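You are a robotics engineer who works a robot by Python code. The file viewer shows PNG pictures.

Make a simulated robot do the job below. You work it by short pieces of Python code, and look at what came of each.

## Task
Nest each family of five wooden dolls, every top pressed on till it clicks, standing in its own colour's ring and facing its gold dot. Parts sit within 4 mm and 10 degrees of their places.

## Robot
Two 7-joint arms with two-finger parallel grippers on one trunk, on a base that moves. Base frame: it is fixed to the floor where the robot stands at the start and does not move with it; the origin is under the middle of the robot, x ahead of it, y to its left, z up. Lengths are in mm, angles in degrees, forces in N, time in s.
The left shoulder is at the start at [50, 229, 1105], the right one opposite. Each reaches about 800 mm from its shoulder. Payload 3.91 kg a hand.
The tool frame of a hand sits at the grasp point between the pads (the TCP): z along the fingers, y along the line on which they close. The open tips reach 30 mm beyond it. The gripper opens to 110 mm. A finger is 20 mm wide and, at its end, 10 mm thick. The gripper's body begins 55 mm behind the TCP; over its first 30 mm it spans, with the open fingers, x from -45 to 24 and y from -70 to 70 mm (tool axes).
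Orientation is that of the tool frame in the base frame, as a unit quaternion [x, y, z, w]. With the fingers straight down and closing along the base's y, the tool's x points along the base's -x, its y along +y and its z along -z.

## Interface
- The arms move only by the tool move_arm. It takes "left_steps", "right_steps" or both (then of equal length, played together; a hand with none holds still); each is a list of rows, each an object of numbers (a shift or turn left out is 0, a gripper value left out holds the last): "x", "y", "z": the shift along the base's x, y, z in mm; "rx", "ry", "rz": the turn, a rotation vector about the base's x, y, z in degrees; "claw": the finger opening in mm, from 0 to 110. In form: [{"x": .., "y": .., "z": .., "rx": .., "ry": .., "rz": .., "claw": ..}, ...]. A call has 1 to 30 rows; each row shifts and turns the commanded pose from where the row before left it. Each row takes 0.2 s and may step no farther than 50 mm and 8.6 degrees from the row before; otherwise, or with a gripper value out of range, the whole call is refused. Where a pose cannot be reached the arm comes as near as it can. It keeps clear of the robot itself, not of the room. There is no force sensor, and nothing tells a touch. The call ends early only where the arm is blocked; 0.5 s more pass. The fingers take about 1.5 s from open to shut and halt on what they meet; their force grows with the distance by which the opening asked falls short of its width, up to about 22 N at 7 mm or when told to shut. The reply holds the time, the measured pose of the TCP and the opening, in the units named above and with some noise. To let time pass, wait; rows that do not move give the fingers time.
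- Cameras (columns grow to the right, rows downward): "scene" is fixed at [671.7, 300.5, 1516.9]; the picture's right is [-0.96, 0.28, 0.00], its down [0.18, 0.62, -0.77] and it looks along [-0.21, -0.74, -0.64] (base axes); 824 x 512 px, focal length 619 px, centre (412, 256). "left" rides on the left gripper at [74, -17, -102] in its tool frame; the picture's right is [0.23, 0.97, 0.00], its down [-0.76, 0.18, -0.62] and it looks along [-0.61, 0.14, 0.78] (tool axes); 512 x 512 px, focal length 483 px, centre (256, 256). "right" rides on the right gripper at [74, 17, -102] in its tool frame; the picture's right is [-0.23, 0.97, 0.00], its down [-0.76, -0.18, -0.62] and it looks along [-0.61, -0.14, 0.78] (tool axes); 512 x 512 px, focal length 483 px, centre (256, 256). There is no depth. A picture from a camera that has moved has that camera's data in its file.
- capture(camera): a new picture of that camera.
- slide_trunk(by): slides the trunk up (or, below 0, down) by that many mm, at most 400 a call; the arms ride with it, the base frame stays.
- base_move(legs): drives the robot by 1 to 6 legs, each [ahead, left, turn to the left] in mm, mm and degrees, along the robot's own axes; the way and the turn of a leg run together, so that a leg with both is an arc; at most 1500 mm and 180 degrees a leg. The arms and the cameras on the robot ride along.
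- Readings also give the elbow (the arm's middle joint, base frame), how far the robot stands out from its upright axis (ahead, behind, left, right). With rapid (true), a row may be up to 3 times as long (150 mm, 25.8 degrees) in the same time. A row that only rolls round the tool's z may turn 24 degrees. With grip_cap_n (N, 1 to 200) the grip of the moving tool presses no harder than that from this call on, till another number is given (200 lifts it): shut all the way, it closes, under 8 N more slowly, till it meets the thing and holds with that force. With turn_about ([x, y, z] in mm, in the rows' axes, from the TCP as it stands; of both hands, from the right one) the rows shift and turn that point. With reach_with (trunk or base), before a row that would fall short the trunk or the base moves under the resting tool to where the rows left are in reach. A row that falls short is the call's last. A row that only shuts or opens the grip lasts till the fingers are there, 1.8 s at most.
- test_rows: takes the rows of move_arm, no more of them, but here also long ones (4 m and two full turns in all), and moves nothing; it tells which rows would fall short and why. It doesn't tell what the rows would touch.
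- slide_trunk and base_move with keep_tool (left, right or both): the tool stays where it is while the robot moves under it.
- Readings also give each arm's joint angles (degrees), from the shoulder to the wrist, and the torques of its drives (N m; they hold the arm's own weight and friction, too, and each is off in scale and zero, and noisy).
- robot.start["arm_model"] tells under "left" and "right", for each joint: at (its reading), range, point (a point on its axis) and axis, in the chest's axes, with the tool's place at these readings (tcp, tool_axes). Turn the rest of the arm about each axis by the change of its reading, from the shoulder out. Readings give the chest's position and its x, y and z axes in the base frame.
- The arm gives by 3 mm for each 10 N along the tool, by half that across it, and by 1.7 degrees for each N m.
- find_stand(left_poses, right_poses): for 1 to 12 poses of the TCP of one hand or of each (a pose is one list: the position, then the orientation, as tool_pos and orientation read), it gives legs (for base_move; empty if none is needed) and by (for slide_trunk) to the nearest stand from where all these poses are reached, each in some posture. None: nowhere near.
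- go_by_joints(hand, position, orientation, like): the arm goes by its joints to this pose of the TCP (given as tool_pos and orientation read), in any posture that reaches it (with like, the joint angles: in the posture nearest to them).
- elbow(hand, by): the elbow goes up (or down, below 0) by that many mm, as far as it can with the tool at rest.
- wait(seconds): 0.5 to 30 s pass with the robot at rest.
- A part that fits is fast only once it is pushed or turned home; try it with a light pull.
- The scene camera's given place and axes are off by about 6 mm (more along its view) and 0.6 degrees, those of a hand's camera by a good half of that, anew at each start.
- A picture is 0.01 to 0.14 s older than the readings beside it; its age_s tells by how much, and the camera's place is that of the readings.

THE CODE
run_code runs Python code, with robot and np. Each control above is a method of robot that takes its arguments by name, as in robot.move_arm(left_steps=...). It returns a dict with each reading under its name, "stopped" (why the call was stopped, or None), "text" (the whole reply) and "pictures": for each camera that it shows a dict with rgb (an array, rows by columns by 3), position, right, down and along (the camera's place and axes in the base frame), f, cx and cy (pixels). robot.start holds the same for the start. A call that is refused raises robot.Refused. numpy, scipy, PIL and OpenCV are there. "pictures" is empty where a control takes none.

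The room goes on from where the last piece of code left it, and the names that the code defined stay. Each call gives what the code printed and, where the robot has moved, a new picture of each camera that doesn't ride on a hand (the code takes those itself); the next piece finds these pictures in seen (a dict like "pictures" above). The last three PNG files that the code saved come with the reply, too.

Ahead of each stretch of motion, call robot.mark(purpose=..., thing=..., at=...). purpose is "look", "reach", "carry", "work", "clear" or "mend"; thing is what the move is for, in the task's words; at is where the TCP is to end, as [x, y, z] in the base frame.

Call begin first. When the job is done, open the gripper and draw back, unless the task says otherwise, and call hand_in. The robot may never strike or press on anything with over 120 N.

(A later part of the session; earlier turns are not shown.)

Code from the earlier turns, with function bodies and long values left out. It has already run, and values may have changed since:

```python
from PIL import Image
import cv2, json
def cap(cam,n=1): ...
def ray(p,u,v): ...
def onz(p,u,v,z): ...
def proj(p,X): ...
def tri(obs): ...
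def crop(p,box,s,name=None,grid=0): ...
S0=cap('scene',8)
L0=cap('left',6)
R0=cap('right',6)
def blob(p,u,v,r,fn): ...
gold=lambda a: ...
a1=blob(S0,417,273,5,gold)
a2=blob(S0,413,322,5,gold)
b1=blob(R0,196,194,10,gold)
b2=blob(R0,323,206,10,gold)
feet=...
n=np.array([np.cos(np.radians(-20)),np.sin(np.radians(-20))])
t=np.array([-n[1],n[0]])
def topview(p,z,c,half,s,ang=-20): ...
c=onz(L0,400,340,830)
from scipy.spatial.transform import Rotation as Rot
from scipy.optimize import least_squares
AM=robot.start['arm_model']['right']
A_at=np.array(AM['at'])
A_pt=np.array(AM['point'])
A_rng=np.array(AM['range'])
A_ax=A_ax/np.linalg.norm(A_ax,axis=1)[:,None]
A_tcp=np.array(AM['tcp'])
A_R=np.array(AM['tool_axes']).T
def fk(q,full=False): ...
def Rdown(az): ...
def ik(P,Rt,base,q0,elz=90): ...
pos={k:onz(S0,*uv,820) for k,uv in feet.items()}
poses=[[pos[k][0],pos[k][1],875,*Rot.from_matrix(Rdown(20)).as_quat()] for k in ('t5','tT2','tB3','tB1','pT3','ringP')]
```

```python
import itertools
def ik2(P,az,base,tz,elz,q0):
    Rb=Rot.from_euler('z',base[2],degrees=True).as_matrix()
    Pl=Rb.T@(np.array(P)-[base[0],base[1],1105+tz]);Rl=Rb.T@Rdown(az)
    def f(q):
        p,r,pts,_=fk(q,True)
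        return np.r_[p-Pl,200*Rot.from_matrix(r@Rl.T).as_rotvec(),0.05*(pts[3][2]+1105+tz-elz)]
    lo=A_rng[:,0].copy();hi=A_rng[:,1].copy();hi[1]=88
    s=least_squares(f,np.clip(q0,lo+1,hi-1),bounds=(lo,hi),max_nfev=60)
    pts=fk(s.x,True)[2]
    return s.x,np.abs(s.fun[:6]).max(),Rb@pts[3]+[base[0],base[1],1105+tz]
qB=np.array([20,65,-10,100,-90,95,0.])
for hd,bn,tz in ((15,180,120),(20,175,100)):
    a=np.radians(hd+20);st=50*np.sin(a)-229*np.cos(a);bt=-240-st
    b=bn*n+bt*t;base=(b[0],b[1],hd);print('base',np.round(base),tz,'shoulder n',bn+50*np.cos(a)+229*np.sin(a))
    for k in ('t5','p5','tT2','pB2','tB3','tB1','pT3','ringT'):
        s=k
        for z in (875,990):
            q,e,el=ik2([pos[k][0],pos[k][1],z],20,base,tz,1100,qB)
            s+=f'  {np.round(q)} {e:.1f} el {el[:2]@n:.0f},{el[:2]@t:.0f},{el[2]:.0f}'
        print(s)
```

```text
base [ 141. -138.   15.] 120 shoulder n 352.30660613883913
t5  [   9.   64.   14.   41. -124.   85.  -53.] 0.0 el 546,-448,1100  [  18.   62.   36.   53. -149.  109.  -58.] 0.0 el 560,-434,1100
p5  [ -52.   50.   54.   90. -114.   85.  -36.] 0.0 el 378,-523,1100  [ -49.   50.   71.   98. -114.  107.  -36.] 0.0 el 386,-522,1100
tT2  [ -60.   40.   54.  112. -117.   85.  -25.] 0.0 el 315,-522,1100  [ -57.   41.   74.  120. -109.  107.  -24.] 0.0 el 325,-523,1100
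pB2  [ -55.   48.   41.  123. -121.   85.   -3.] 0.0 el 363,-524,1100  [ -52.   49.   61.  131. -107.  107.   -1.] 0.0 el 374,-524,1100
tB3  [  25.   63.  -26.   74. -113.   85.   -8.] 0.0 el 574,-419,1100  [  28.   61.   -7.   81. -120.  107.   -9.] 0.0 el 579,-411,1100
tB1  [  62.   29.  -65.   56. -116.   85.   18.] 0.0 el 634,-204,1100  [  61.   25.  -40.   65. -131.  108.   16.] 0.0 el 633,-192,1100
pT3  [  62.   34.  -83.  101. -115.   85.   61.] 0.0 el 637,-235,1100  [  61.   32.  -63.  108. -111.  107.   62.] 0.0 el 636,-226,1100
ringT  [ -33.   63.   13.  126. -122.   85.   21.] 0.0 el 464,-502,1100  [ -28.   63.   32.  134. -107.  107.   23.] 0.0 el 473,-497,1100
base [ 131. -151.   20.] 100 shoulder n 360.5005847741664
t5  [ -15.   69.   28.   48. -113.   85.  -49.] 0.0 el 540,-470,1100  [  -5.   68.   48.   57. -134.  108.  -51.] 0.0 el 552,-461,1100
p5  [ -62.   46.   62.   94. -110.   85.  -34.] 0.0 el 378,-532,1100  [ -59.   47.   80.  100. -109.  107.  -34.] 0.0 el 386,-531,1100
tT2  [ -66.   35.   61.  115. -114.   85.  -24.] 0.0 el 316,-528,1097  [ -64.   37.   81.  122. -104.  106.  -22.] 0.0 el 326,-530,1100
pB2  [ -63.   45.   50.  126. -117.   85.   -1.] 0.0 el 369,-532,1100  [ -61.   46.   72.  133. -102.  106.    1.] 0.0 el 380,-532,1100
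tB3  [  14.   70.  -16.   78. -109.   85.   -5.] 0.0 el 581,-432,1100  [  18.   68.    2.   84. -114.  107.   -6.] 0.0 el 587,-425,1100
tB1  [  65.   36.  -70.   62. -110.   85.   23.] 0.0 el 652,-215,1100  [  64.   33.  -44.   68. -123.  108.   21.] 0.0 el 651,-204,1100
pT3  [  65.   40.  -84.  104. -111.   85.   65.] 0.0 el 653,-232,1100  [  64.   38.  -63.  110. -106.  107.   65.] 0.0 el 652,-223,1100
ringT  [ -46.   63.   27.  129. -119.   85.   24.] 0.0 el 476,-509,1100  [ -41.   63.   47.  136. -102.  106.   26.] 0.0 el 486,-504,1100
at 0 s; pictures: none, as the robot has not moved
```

```python
ps=[robot.capture(camera='right') for _ in range(6)]
print(ps[0]['text'],ps[0]['taken'])
for p in ps:
    q=p['pictures']['right'];print(q['position'],np.round(q['along'],4).tolist(),np.round(q['right'],4).tolist(),q['age_s'])
a=np.array([p['pictures']['right']['rgb'] for p in ps],float);print('noise',a.std(0).mean())
print(R0['position'],L0['position'])
import inspect
print([m for m in dir(robot) if not m.startswith('_')])
base=(141,-138,15)
q1,e,el=ik2([pos['p5'][0],pos['p5'][1]+20,1040],10,base,120,1130,qB);print(q1,e,el)
Rb=Rot.from_euler('z',15,degrees=True).as_matrix()
for s in np.linspace(0,1,7):
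    p,r,pts,_=fk(A_at+(q1-A_at)*s,True);P=Rb@p+[141,-138,1225];print(P,(Rb@r)[:,2],Rb@pts[3]+[141,-138,1225])
crop(R0,(0,80,256,336),4,'a.png');crop(R0,(336,60,512,300),4,'b.png')
```

```text
taken 
[ 258.  -331.1 1178.2] [0.6069, -0.1426, -0.7818] [0.2287, 0.9735, -0.0001] 0.035
[ 258.  -331.1 1178.2] [0.6069, -0.1426, -0.7818] [0.2287, 0.9735, -0.0001] 0.035
[ 258.  -331.1 1178.2] [0.6069, -0.1426, -0.7818] [0.2287, 0.9735, -0.0001] 0.035
[ 258.  -331.1 1178.2] [0.6069, -0.1426, -0.7818] [0.2287, 0.9735, -0.0001] 0.035
[ 258.  -331.1 1178.2] [0.6069, -0.1426, -0.7818] [0.2287, 0.9735, -0.0001] 0.035
[ 258.  -331.1 1178.2] [0.6069, -0.1426, -0.7818] [0.2287, 0.9735, -0.0001] 0.035
noise 4.241648861149854
[ 258.  -331.1 1178.2] [ 375.6  -29.7 1162.2]
['Refused', 'start']
[ -56.9    53.49   79.94  102.76 -105.72  110.51  -19.85] 4.4514626085425333e-13 [ 181.48 -634.28 1130.  ]
[ 551.39 -388.   1196.1 ] [ 0.  0. -1.] [ 348.87 -608.53 1357.8 ]
[ 574.73 -402.78 1178.73] [ 0.03  0.07 -1.  ] [ 360.57 -624.69 1305.09]
[ 591.48 -434.65 1156.27] [ 0.07  0.13 -0.99] [ 354.24 -637.1  1252.01]
[ 595.5  -484.69 1127.41] [ 0.1   0.15 -0.98] [ 330.37 -645.15 1203.69]
[ 578.81 -550.54 1093.84] [ 0.1   0.14 -0.98] [ 291.06 -648.03 1164.89]
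[ 533.88 -626.07 1061.46] [ 0.08  0.08 -0.99] [ 239.87 -644.74 1139.47]
[ 456.81 -701.7  1040.  ] [ 0. -0. -1.] [ 181.48 -634.28 1130.  ]
at 0 s; pictures: a.png, b.png
```

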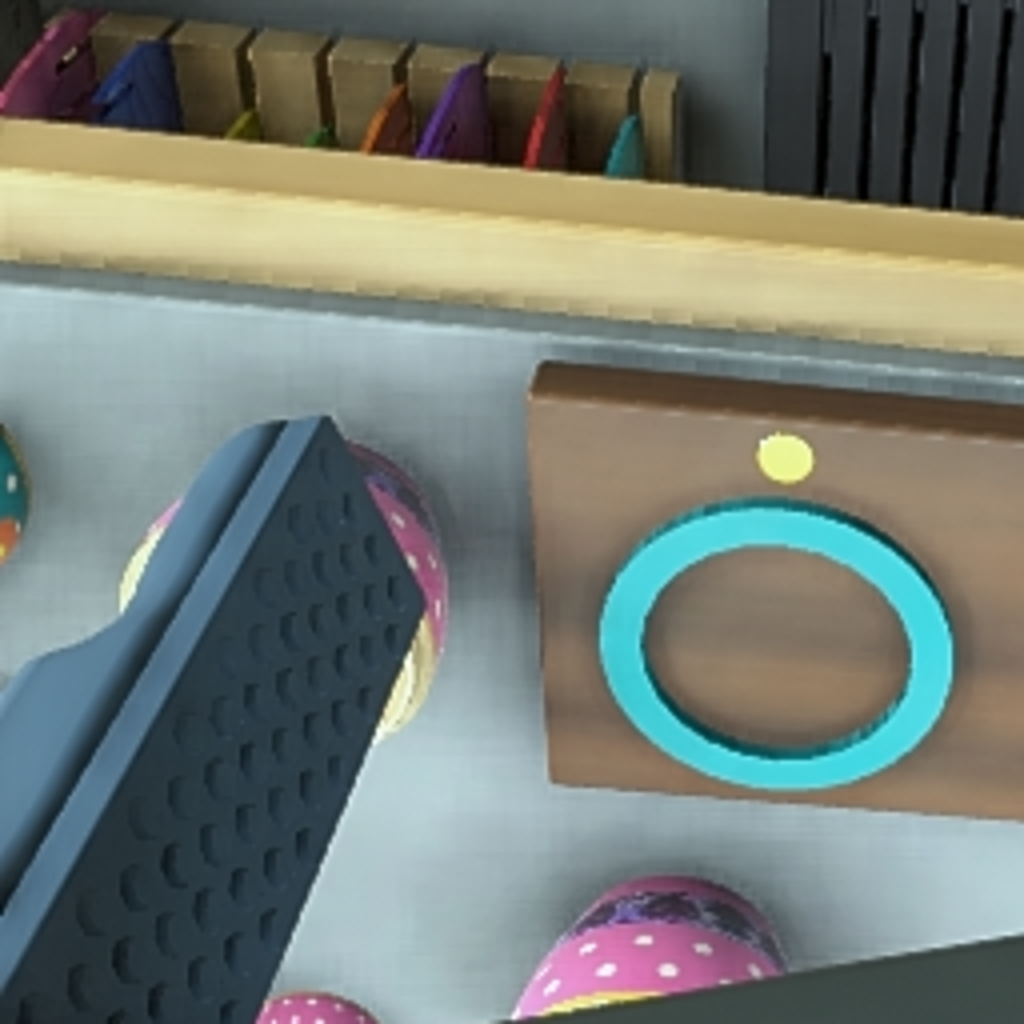

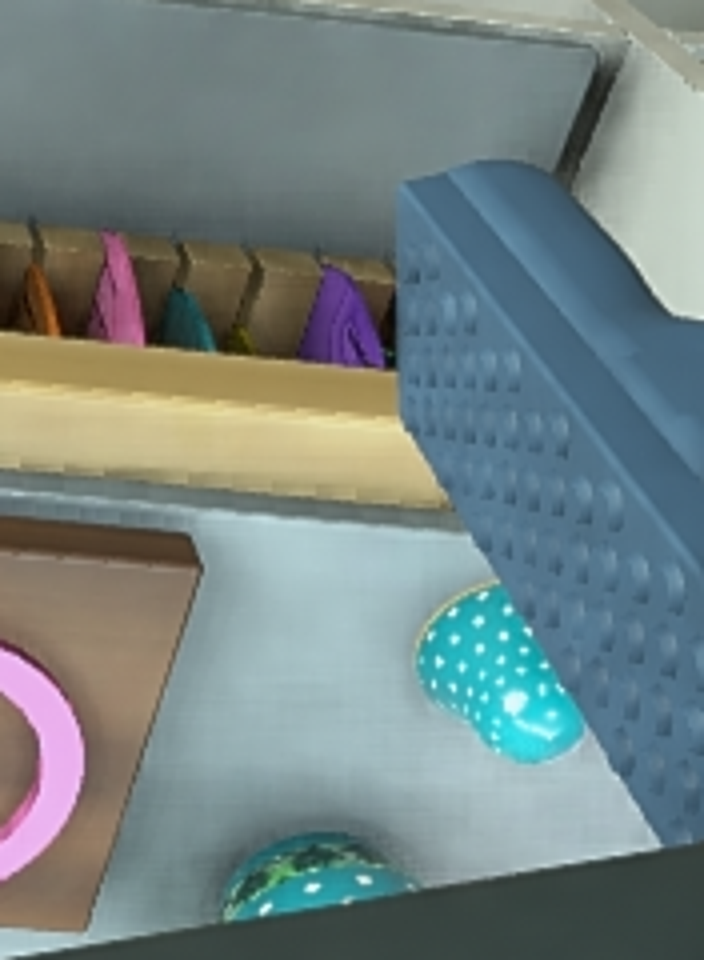

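```python
import pickle
VIEWS={}
LAST={'r':robot.start}
def tool(r=None,h='right'):
    r=r or LAST['r'];return np.array(r[h+'_tool_pos'],float),Rot.from_quat(r[h+'_orientation']).as_matrix()
def az_of(Rm): return np.degrees(np.arctan2(Rm[1,0],Rm[0,0]))
def snap(name,nr=6,ns=4):
    r=LAST['r'];p=cap('right',nr);p['reading']={k:v for k,v in r.items() if k not in('pictures','text')}
    p['scene']=cap('scene',ns) if ns else None
    VIEWS[name]=p;pickle.dump(VIEWS,open('views.pkl','wb'))
    P,Rm=tool(r);print(name,'cam in tool',Rm.T@(p['position']-P),'along',np.round(Rm.T@p['along'],4).tolist())
    return p
def rep(r):
    LAST['r']=r;P,Rm=tool(r)
    print('t',r['time_s'],'stop',r['stopped'],'P',P,'az %.1f'%az_of(Rm),'z-axis',np.round(Rm[:,2],4).tolist(),'gap',r['right_finger_gap'],'\n  q',r['right_joint angles'],'elbow',r['right_elbow'],'tq',r['right_joint torques'])
    return r
R0['reading']={k:v for k,v in robot.start.items() if k not in('pictures','text')};R0['scene']=S0;VIEWS['v0']=R0
P,Rm=tool()
print(proj(R0,np.array([P+Rm@[sx*10,sy*55,30] for sy in(-1,1) for sx in(1,-1)])))
robot.mark(purpose='reach',thing='smallest pink doll',at=[551,-388,1196])
r=rep(robot.slide_trunk(by=120));print(r['stands out'],r['chest position']);snap('v1')
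r=rep(robot.base_move(legs=[[141,-138,15]]));print(r['text']);p=snap('v2')
crop(p,(0,0,512,400),2,'a.png')
```

```text
[[ 80.57 186.12]
 [106.99 236.19]
 [441.09 108.86]
 [440.67 170.53]]
t 2.0 stop None P [ 332.9 -348.9 1194.6] az 179.9 z-axis [-0.002, 0.0, -1.0] gap 110.1 
  q [-4.6, 114.2, 23.7, 118.8, -60.0, 93.4, -144.1] elbow [79.4, -509.2, 1358.6] tq [7.17, 8.62, 3.89, -3.18, 0.11, 0.08, -0.04]
[496.0, 295.0, 325.0, 582.0] [-0.4, -1.2, 1225.4]
v1 cam in tool [  75.64   16.55 -102.95] along [-0.6077, -0.1409, 0.7816]
t 4.2 stop None P [ 565.7 -368.3 1195.5] az -165.6 z-axis [0.0, 0.0, -1.0] gap 110.1 
  q [-4.6, 114.2, 23.8, 118.7, -59.9, 93.5, -144.2] elbow [361.1, -586.7, 1358.0] tq [6.96, 8.02, 3.72, -2.99, 0.07, -0.04, -0.03]
time_s: 4.2
left_tool_pos: [597.1, -12.4, 1181.0]
left_orientation: [-0.125, 0.992, 0.0, 0.0]
left_finger_gap: 109.8
left_joint angles: [105.8, 10.3, -84.3, 81.3, -75.6, 100.5, -106.9]
left_joint torques: [12.31, 1.83, 4.64, -2.34, -0.05, -0.02, -0.01]
left_elbow: [428.7, 226.7, 1311.1]
right_tool_pos: [565.7, -368.3, 1195.5]
right_orientation: [-0.125, 0.992, 0.0, 0.0]
right_finger_gap: 110.1
right_joint angles: [-4.6, 114.2, 23.8, 118.7, -59.9, 93.5, -144.2]
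right_joint torques: [6.96, 8.02, 3.72, -2.99, 0.07, -0.04, -0.03]
right_elbow: [361.1, -586.7, 1358.0]
trunk travel left (down, up): [-445.0, 58.0]
robot x, y, heading: [157.1, -116.2, 14.4]
stands out: [496.0, 295.0, 324.0, 582.0]
chest position: [158.0, -113.6, 1224.6]
chest axes: [[0.9684, 0.2494, -0.0004], [-0.2494, 0.9684, 0.0003], [0.0004, -0.0002, 1.0]]
v2 cam in tool [  74.63   17.36 -102.5 ] along [-0.6061, -0.1401, 0.783]
at 4 s; pictures: scene, a.png
```

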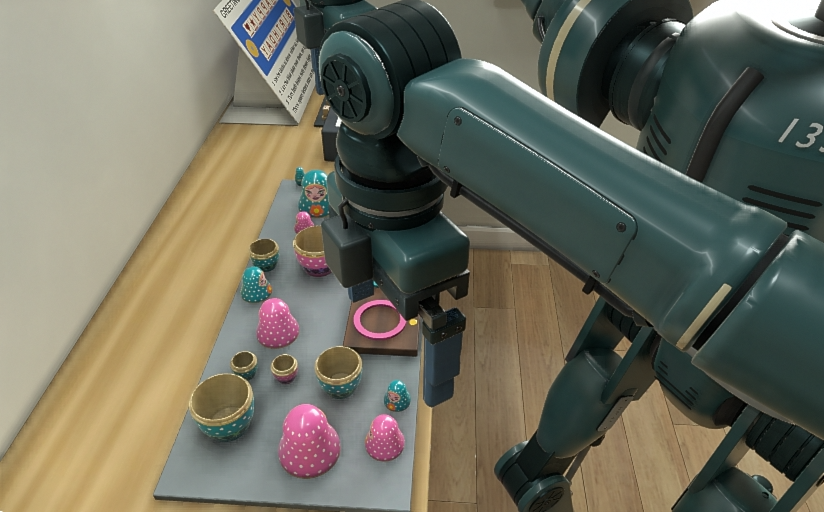

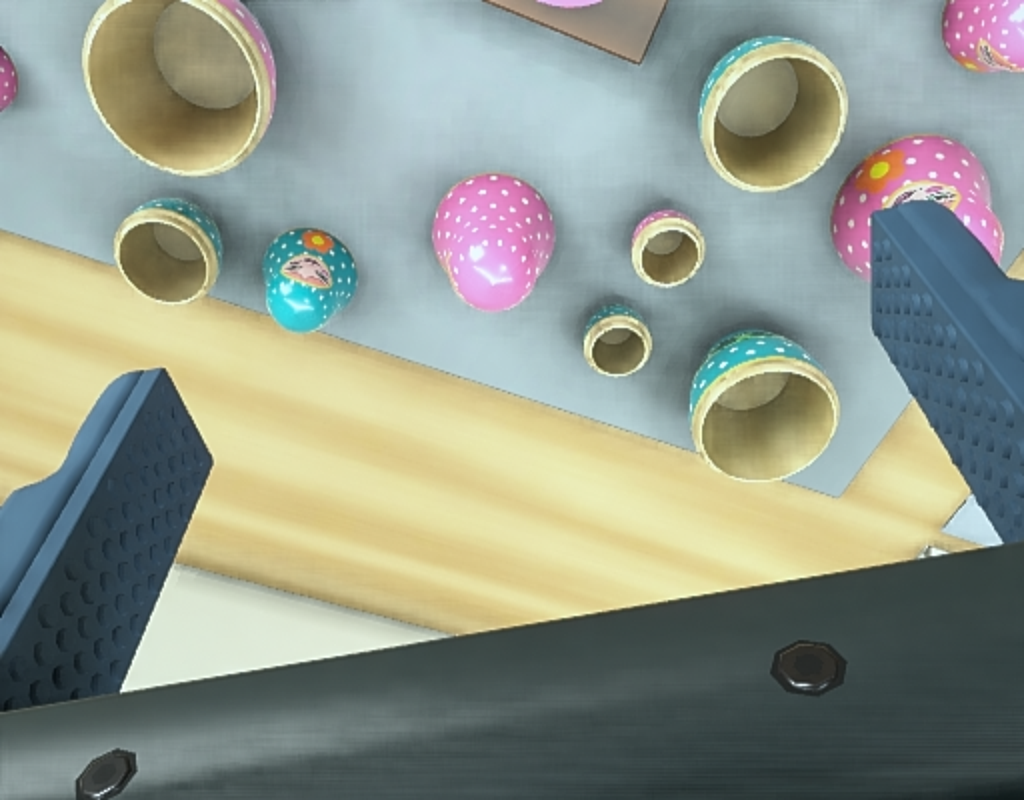

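```python
def lin_rows(d,rz,N):
    s=np.linspace(0,1,N+1);s=0.5*s+0.5*(3*s**2-2*s**3);ds=np.diff(s)
    return [dict(x=float(d[0]*k),y=float(d[1]*k),z=float(d[2]*k),rz=float(rz*k)) for k in ds]
rows=lin_rows(np.array([400,140,1160])-tool(h='left')[0],20,8)
print(robot.test_rows(left_steps=rows)['text'])
robot.mark(purpose='clear',thing='left hand out of the work area',at=[400,140,1160])
r=rep(robot.move_arm(left_steps=rows));print(r['left_tool_pos'],r['stands out'],r['chest position'])
base=(158,-114,14.4)
tgt=np.array([pos['p5'][0]+10,pos['p5'][1]+25,1030])
q1,e,el=ik2(tgt,0,base,120,1125,qB);print(q1,e,el)
robot.mark(purpose='reach',thing='smallest pink doll',at=tgt.tolist())
r=rep(robot.go_by_joints(hand='right',position=tgt.tolist(),orientation=Rot.from_matrix(Rdown(0)).as_quat().tolist(),like=q1.tolist()))
print(r['chest position'],r['robot x, y, heading'])
p=snap('v3');crop(p,(0,0,512,400),2,'a.png')
```

```text
every row is in reach
t 6.2 stop None P [ 565.7 -368.4 1195.7] az -165.6 z-axis [0.0, 0.0, -1.0] gap 110.1 
  q [-4.7, 114.0, 23.6, 118.9, -60.2, 93.3, -144.1] elbow [359.2, -586.0, 1357.8] tq [6.55, 8.83, 3.79, -2.91, 0.02, -0.05, 0.02]
[399.1, 139.5, 1161.7] [379.0, 295.0, 534.0, 582.0] [157.5, -114.2, 1227.1]
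[ -55.23   53.28   78.53   99.36 -107.94  109.65  -13.98] 5.798430118916501e-13 [ 195.3  -609.46 1125.  ]
t 9.3 stop None P [ 466.3 -698.9 1030. ] az 0.2 z-axis [-0.002, -0.0, -1.0] gap 110.1 
  q [-54.9, 53.3, 78.5, 99.1, -108.2, 109.8, -14.3] elbow [195.9, -607.8, 1127.1] tq [-1.6, 8.05, 4.14, 2.22, 0.02, -0.07, 0.03]
[158.1, -113.5, 1224.1] [157.4, -116.4, 14.5]
v3 cam in tool [  74.63   15.8  -101.85] along [-0.6049, -0.1439, 0.7832]
at 9 s; pictures: scene, a.png
```

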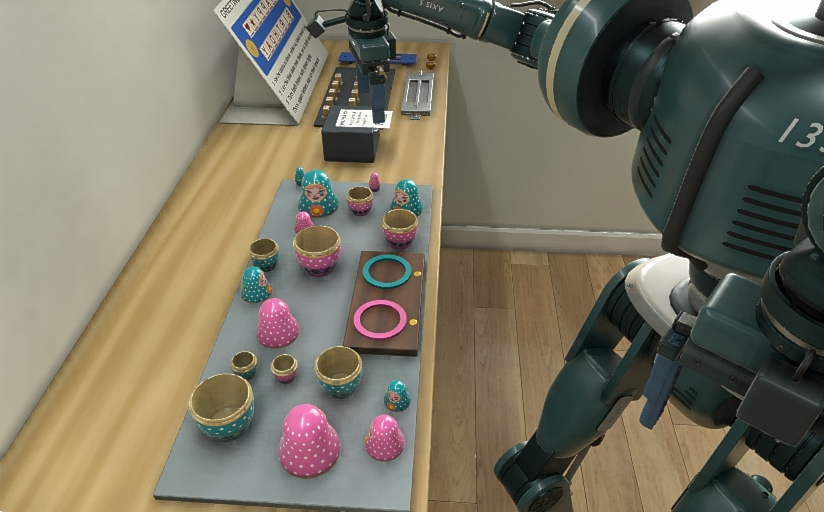

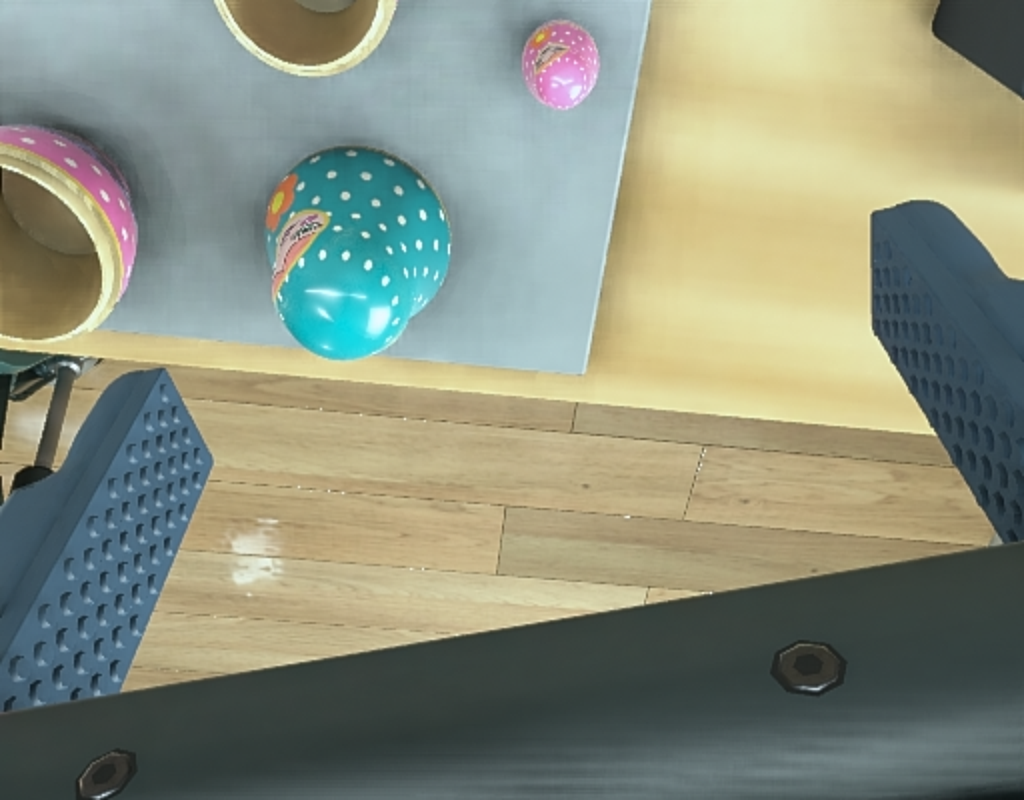

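```python
crop(VIEWS['v3'],(0,0,240,190),6,'a.png');crop(VIEWS['v2'],(270,10,440,250),6,'b.png');crop(VIEWS['v1'],(0,0,512,400),2,'c.png')
```

```text
at 9 s; pictures: a.png, b.png, c.png
```

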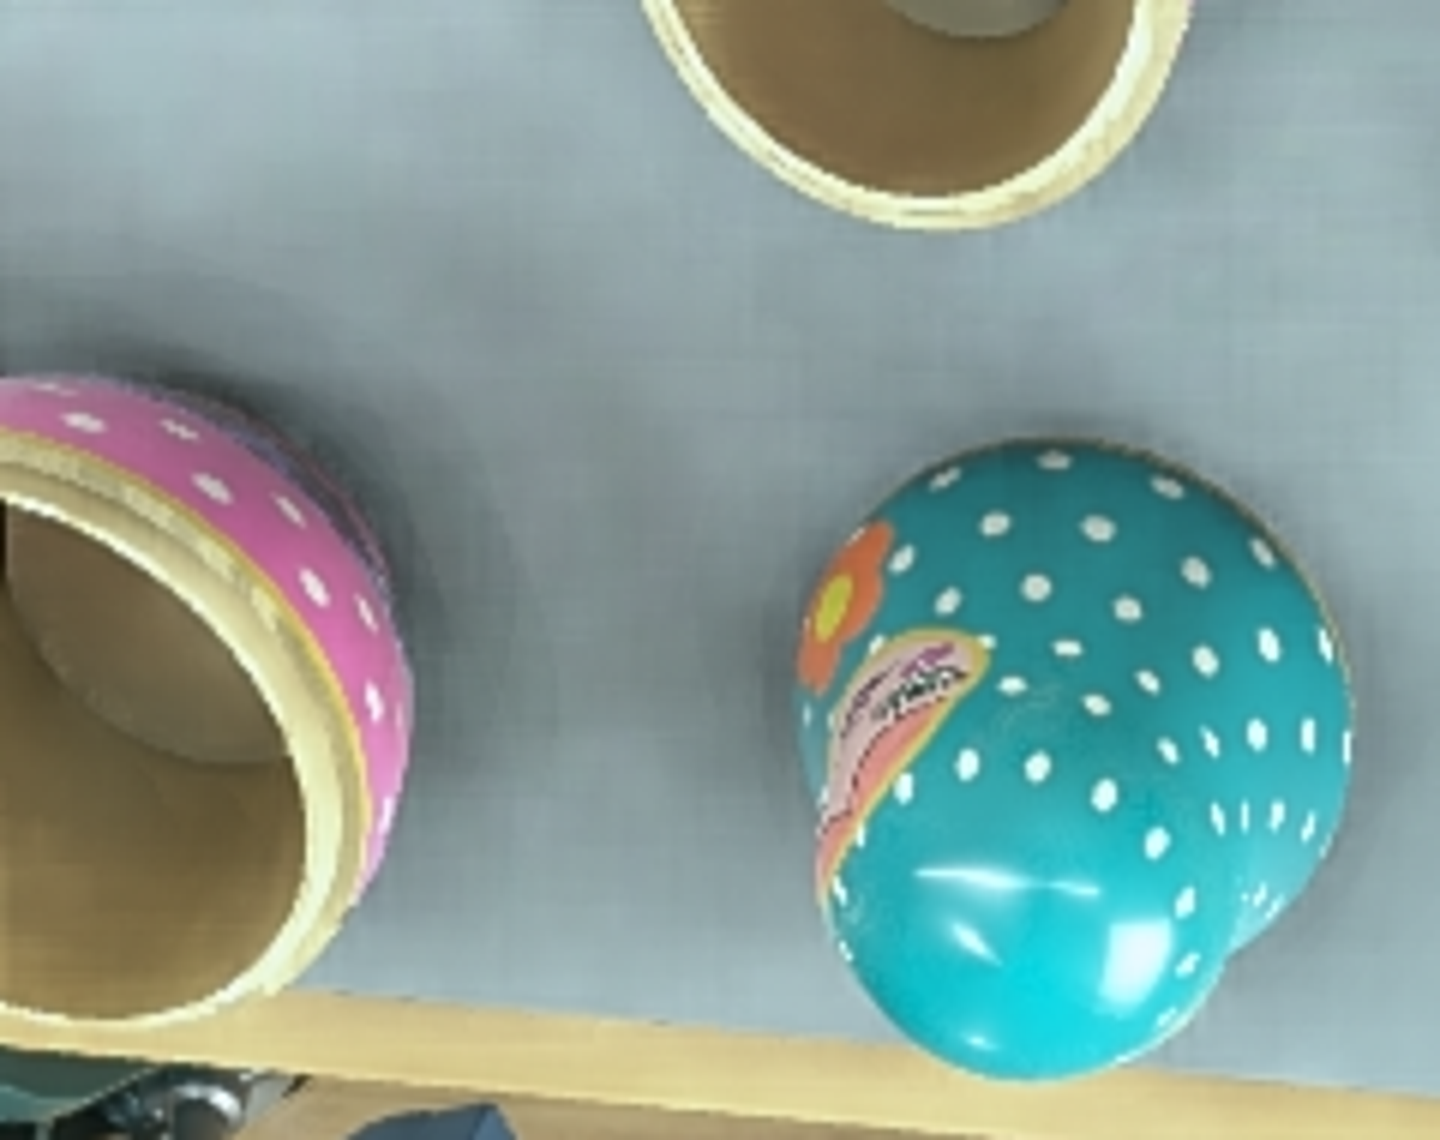

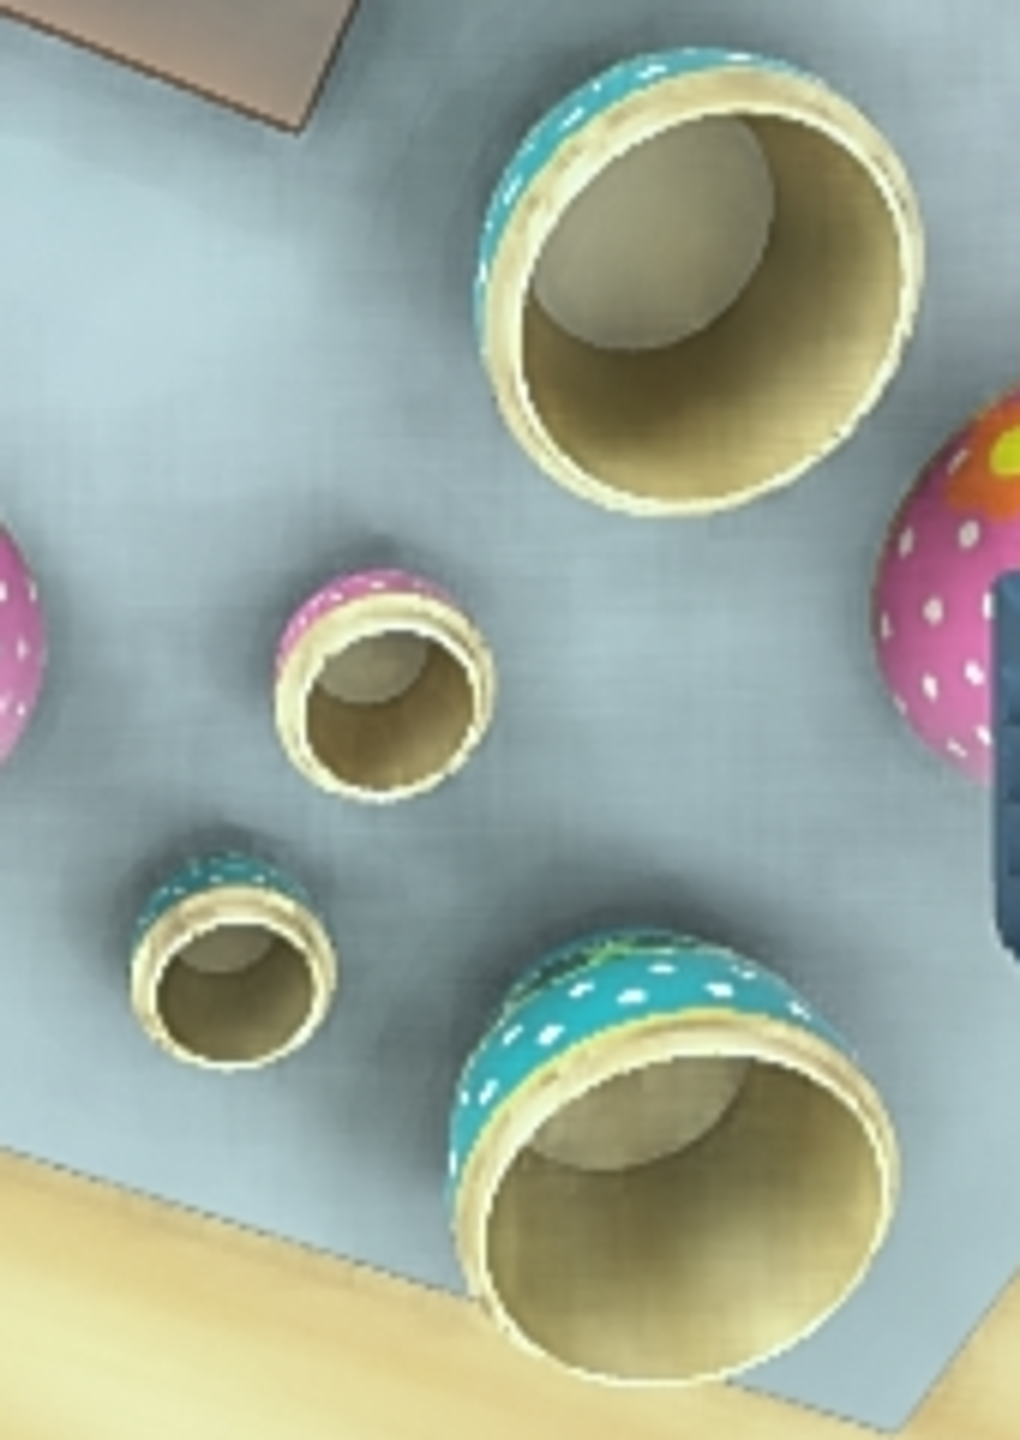

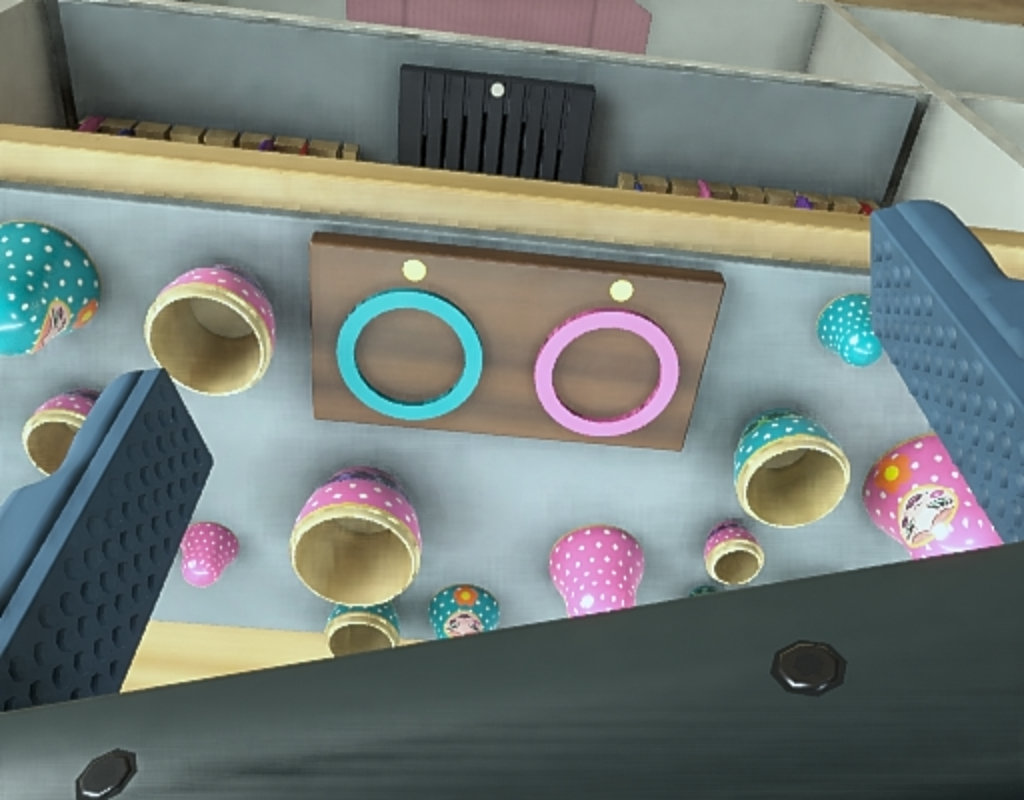

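```python
src=r'''
import numpy as np, cv2
from scipy.spatial.transform import Rotation as Rot
from scipy.spatial import cKDTree
from scipy.interpolate import CubicSpline, PchipInterpolator
from scipy.ndimage import map_coordinates, gaussian_filter1d
PAR={};PRI={}
def par(name,val,sig):
    val=np.atleast_1d(np.array(val,float));PAR[name]=val.copy();PRI[name]=(val.copy(),np.broadcast_to(np.array(sig,float),val.shape).copy())
def rv(v): return cv2.Rodrigues(np.radians(np.array(v,float)))[0]
CT0=np.array([74,17,-102.])
_a=np.array([-0.6068,-0.1415,0.7821]);_a/=np.linalg.norm(_a);_r=np.array([-0.2275,0.9738,0.]);_r-=_a*(_a@_r);_r/=np.linalg.norm(_r)
CR0=np.stack([_r,np.cross(_a,_r),_a],1)
CAM={}
def add_view(name,p,sig=(0.6,0.6,0.5,0.06,0.06,0.06)):
    Rc=np.stack([p['right'],p['down'],p['along']],1);Rt1=Rot.from_matrix(Rc@CR0.T);P1=p['position']-Rt1.as_matrix()@CT0
    rd=p['reading'];Rt2=Rot.from_quat(rd['right_orientation']);P2=np.array(rd['right_tool_pos'])
    Rt=Rot.concatenate([Rt1,Rt2]).mean().as_matrix()
    CAM[name]=dict(kind='hand',P=(P1+P2)/2,R=Rt,rgb=p['rgb'],f=p['f'],c=np.array([p['cx'],p['cy']]),gap=rd['right_finger_gap'])
    par('pose_'+name,np.zeros(6),sig)
def add_scene(name,p):
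    CAM[name]=dict(kind='scene',P=p['position'],R=Rot.from_matrix(np.stack([p['right'],p['down'],p['along']],1)).as_matrix(),rgb=p['rgb'],f=p['f'],c=np.array([p['cx'],p['cy']]))
def toolpose(name):
    c=CAM[name];d=PAR['pose_'+name];return c['P']+d[:3],rv(d[3:])@c['R']
def handeye():
    h=PAR['he'];return CT0+h[:3],CR0@rv(h[3:])
def campose(name):
    c=CAM[name]
    if c['kind']=='scene':
        d=PAR['sc'];return c['P']+c['R']@d[:3],c['R']@rv(d[3:])
    P,R=toolpose(name);ct,cr=handeye();return P+R@ct,R@cr
def camdeps(name): return ['sc','fs'] if CAM[name]['kind']=='scene' else ['he','fh','pose_'+name]
def foc(name): return CAM[name]['f']*(1+PAR['fs' if CAM[name]['kind']=='scene' else 'fh'][0]/100)
def pj(name,X):
    C,R=campose(name);Y=(np.asarray(X,float)-C)@R
    return CAM[name]['c']+foc(name)*Y[...,:2]/Y[...,2:3]
def rayv(name,uv):
    C,R=campose(name);uv=np.asarray(uv,float);d=np.concatenate([(uv-CAM[name]['c'])/foc(name),np.ones(uv.shape[:-1]+(1,))],-1)@R.T
    return C,d/np.linalg.norm(d,axis=-1,keepdims=True)
def hitz(name,uv,z):
    C,d=rayv(name,uv);return C+d*((z-C[2])/d[...,2:3])
def solve(obs,free=None,iters=4,c=1.5,verbose=False):
    # obs: list of (deps, fn) with fn() -> residuals in sigmas
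    names=[k for k in PAR if (free is None or k in free) and any(k in o[0] for o in obs)]
    off={};N=0
    for k in names: off[k]=N;N+=len(PAR[k])
    for it in range(iters):
        H=np.zeros((N,N));g=np.zeros(N)
        for k in names:
            m,s=PRI[k];i=np.arange(len(m))+off[k];H[i,i]+=1/s**2;g[i]+=(PAR[k]-m)/s**2
        for o in obs:
            deps,fn=o[0],o[1];r0=fn();idx=[];J=[]
            for k in dict.fromkeys(deps):
                if k not in off: continue
                for j in range(len(PAR[k])):
                    e=min(1e-3,PRI[k][1][j]*1e-2);PAR[k][j]+=e;J.append((fn()-r0)/e);PAR[k][j]-=e;idx.append(off[k]+j)
            if not idx: continue
            J=np.array(J).T;w=(o[2] if len(o)>2 else 1)/(1+(r0/c)**2)
            H[np.ix_(idx,idx)]+=J.T@(J*w[:,None]);g[idx]+=J.T@(w*r0)
        dx=-np.linalg.solve(H,g)
        for k in names: PAR[k]+=dx[off[k]:off[k]+len(PAR[k])]
    sd=np.sqrt(np.diag(np.linalg.inv(H)))
    return {k:sd[off[k]:off[k]+len(PAR[k])] for k in names}
def rect(name,z,a,b):
    x,y,ang,L,W=PAR[name][:5];ang=np.radians(ang);nn=np.array([np.cos(ang),np.sin(ang)]);tt=np.array([-nn[1],nn[0]])
    a=np.asarray(a,float);b=np.asarray(b,float)
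    xy=np.array([x,y])+a[...,None]*W/2*nn+b[...,None]*L/2*tt
    return np.concatenate([xy,np.full(xy.shape[:-1]+(1,),z)],-1)
'''
open('fit.py','w').write(src);exec(src)
par('he',np.zeros(6),[3,3,3,.4,.4,.4]);par('sc',np.zeros(6),[6,6,9,.6,.6,.6]);par('fs',0,.01);par('fh',0,.01)
for k in('v0','v1','v2','v3'): add_view(k,VIEWS[k])
add_scene('s0',S0)
par('zm',818,30);par('zb',834,30)
par('mat',[603,-430,-19.5,690,305],[50,50,5,50,50]);par('board',[513,-397,-19.5,215,105],[50,50,5,50,50])
par('dotT',[451,-428],30);par('dotP',[487,-328],30)
par('tip',[10,55,30],[1,.3,.5])
PT=dict(dotT=(['dotT','zb'],lambda:np.r_[PAR['dotT'],PAR['zb'][0]+.3]),dotP=(['dotP','zb'],lambda:np.r_[PAR['dotP'],PAR['zb'][0]+.3]))
for nm,(a,b) in dict(nr=(-1,-1),nl=(-1,1),fr=(1,-1),fl=(1,1)).items():
    PT['b'+nm]=(['board','zb'],lambda a=a,b=b:rect('board',PAR['zb'][0],a,b));PT['m'+nm]=(['mat','zm'],lambda a=a,b=b:rect('mat',PAR['zm'][0],a,b))
c1=blob(VIEWS['v1'],206,135,9,gold);c2=blob(VIEWS['v1'],310,145,9,gold)
PO=[('v0','dotT',b1,.4),('v0','dotP',b2,.4),('v0','bnr',(132,178.3),1),('v0','bfr',(138,275.3),1),('v0','bnl',(386.8,202.5),1),('v0','bfl',(358,292.8),1),
('v1','dotT',c1,.4),('v1','dotP',c2,.4),('v1','bnr',(155,122),1),('v1','bfr',(157.5,209),1),('v1','bnl',(362,141.5),1),('v1','bfl',(340.5,225),1),
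('v2','bfl',(320,32.2),1),('v2','mfl',(419.7,248.7),1),('v3','mnr',(292,187.5),1),
('s0','dotT',a1,.4),('s0','dotP',a2,.4),('s0','bfr',(280+650/8,155+769/8),.7),('s0','bnr',(280+1160/8,155+787/8),.7),('s0','bnl',(180+1427/6,335+92/6),.7),('s0','mfl',(140+55/4,150+1380/4),.7),('s0','mnr',(280+1222/8,155+243/8),.7),('s0','mfr',(280+15/8,155+198/8),1)]
pobs=[(camdeps(v)+PT[k][0],lambda v=v,k=k,uv=uv,s=s:(pj(v,PT[k][1]())-np.array(uv))/s) for v,k,uv,s in PO]
def tipres():
    ct,cr=handeye();w,g,z=PAR['tip'];X=np.array([[sx*w,sy*g,z] for sy in(-1,1) for sx in(1,-1)]);Y=(X-ct)@cr
    return ((256+483.2*Y[:,:2]/Y[:,2:])-np.array([(82.2,184),(106.3,230.5),(436,106.2),(436.5,165.5)])).ravel()/1.0
pobs.append((['he','tip'],tipres))
sd=solve(pobs,iters=10,c=5)
for k in sd: print(k,PAR[k],sd[k])
for o,q in zip(pobs,PO+['tip']): print(q[:2],o[1]())
```

```text
he [-1.86 -0.64 -3.45  0.32  0.05  0.08] [0.74 0.71 0.92 0.23 0.22 0.13]
sc [-1.53  8.08 10.62 -0.2  -0.11 -0.38] [4.36 4.33 4.49 0.22 0.23 0.27]
fs [0.] [0.01]
fh [-0.] [0.01]
pose_v0 [ 0.54 -0.99  0.01 -0.05 -0.02 -0.01] [0.54 0.49 0.48 0.06 0.06 0.06]
pose_v1 [-0.61  0.97  0.08  0.06  0.03  0.01] [0.52 0.51 0.48 0.06 0.06 0.06]
pose_v2 [-0.04 -0.05  0.01 -0.    0.   -0.01] [0.57 0.55 0.5  0.06 0.06 0.06]
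pose_v3 [ 0.08  0.06 -0.03  0.   -0.   -0.  ] [0.59 0.6  0.5  0.06 0.06 0.06]
zm [807.7] [2.5]
zb [824.21] [2.18]
mat [ 605.56 -425.18  -19.17  686.88  308.55] [1.21 1.04 0.25 3.08 2.73]
board [ 516.15 -392.92  -19.23  217.67  107.54] [1.22 1.42 0.2  1.06 0.75]
dotT [ 457.27 -430.6 ] [1.09 1.35]
dotP [ 493.02 -327.88] [1.2  1.29]
tip [ 9.54 55.06 30.03] [0.18 0.28 0.49]
('v0', 'dotT') [0.55 0.91]
('v0', 'dotP') [-2.38  0.17]
('v0', 'bnr') [ 0.54 -0.13]
('v0', 'bfr') [0.45 0.29]
('v0', 'bnl') [ 0.39 -1.27]
('v0', 'bfl') [ 0.11 -0.13]
('v1', 'dotT') [-0.88 -1.9 ]
('v1', 'dotP') [ 3.98 -0.68]
('v1', 'bnr') [-0.45  0.63]
('v1', 'bfr') [-0.68  1.43]
('v1', 'bnl') [-0.28  1.43]
('v1', 'bfl') [-0.21  1.22]
('v2', 'bfl') [ 0.2  -0.39]
('v2', 'mfl') [-0.45  0.45]
('v3', 'mnr') [-0.16 -0.16]
('s0', 'dotT') [-1.01  0.52]
('s0', 'dotP') [-0.59 -0.08]
('s0', 'bfr') [ 1.94 -0.42]
('s0', 'bnr') [0.12 0.23]
('s0', 'bnl') [ 0.3  -0.28]
('s0', 'mfl') [0.39 0.34]
('s0', 'mnr') [ 0.23 -0.36]
('s0', 'mfr') [-0.05 -0.31]
ti [-0.2  -0.33  0.45  0.73  0.1   0.39 -0.2  -0.58]
at 9 s; pictures: none, as the robot has not moved
```

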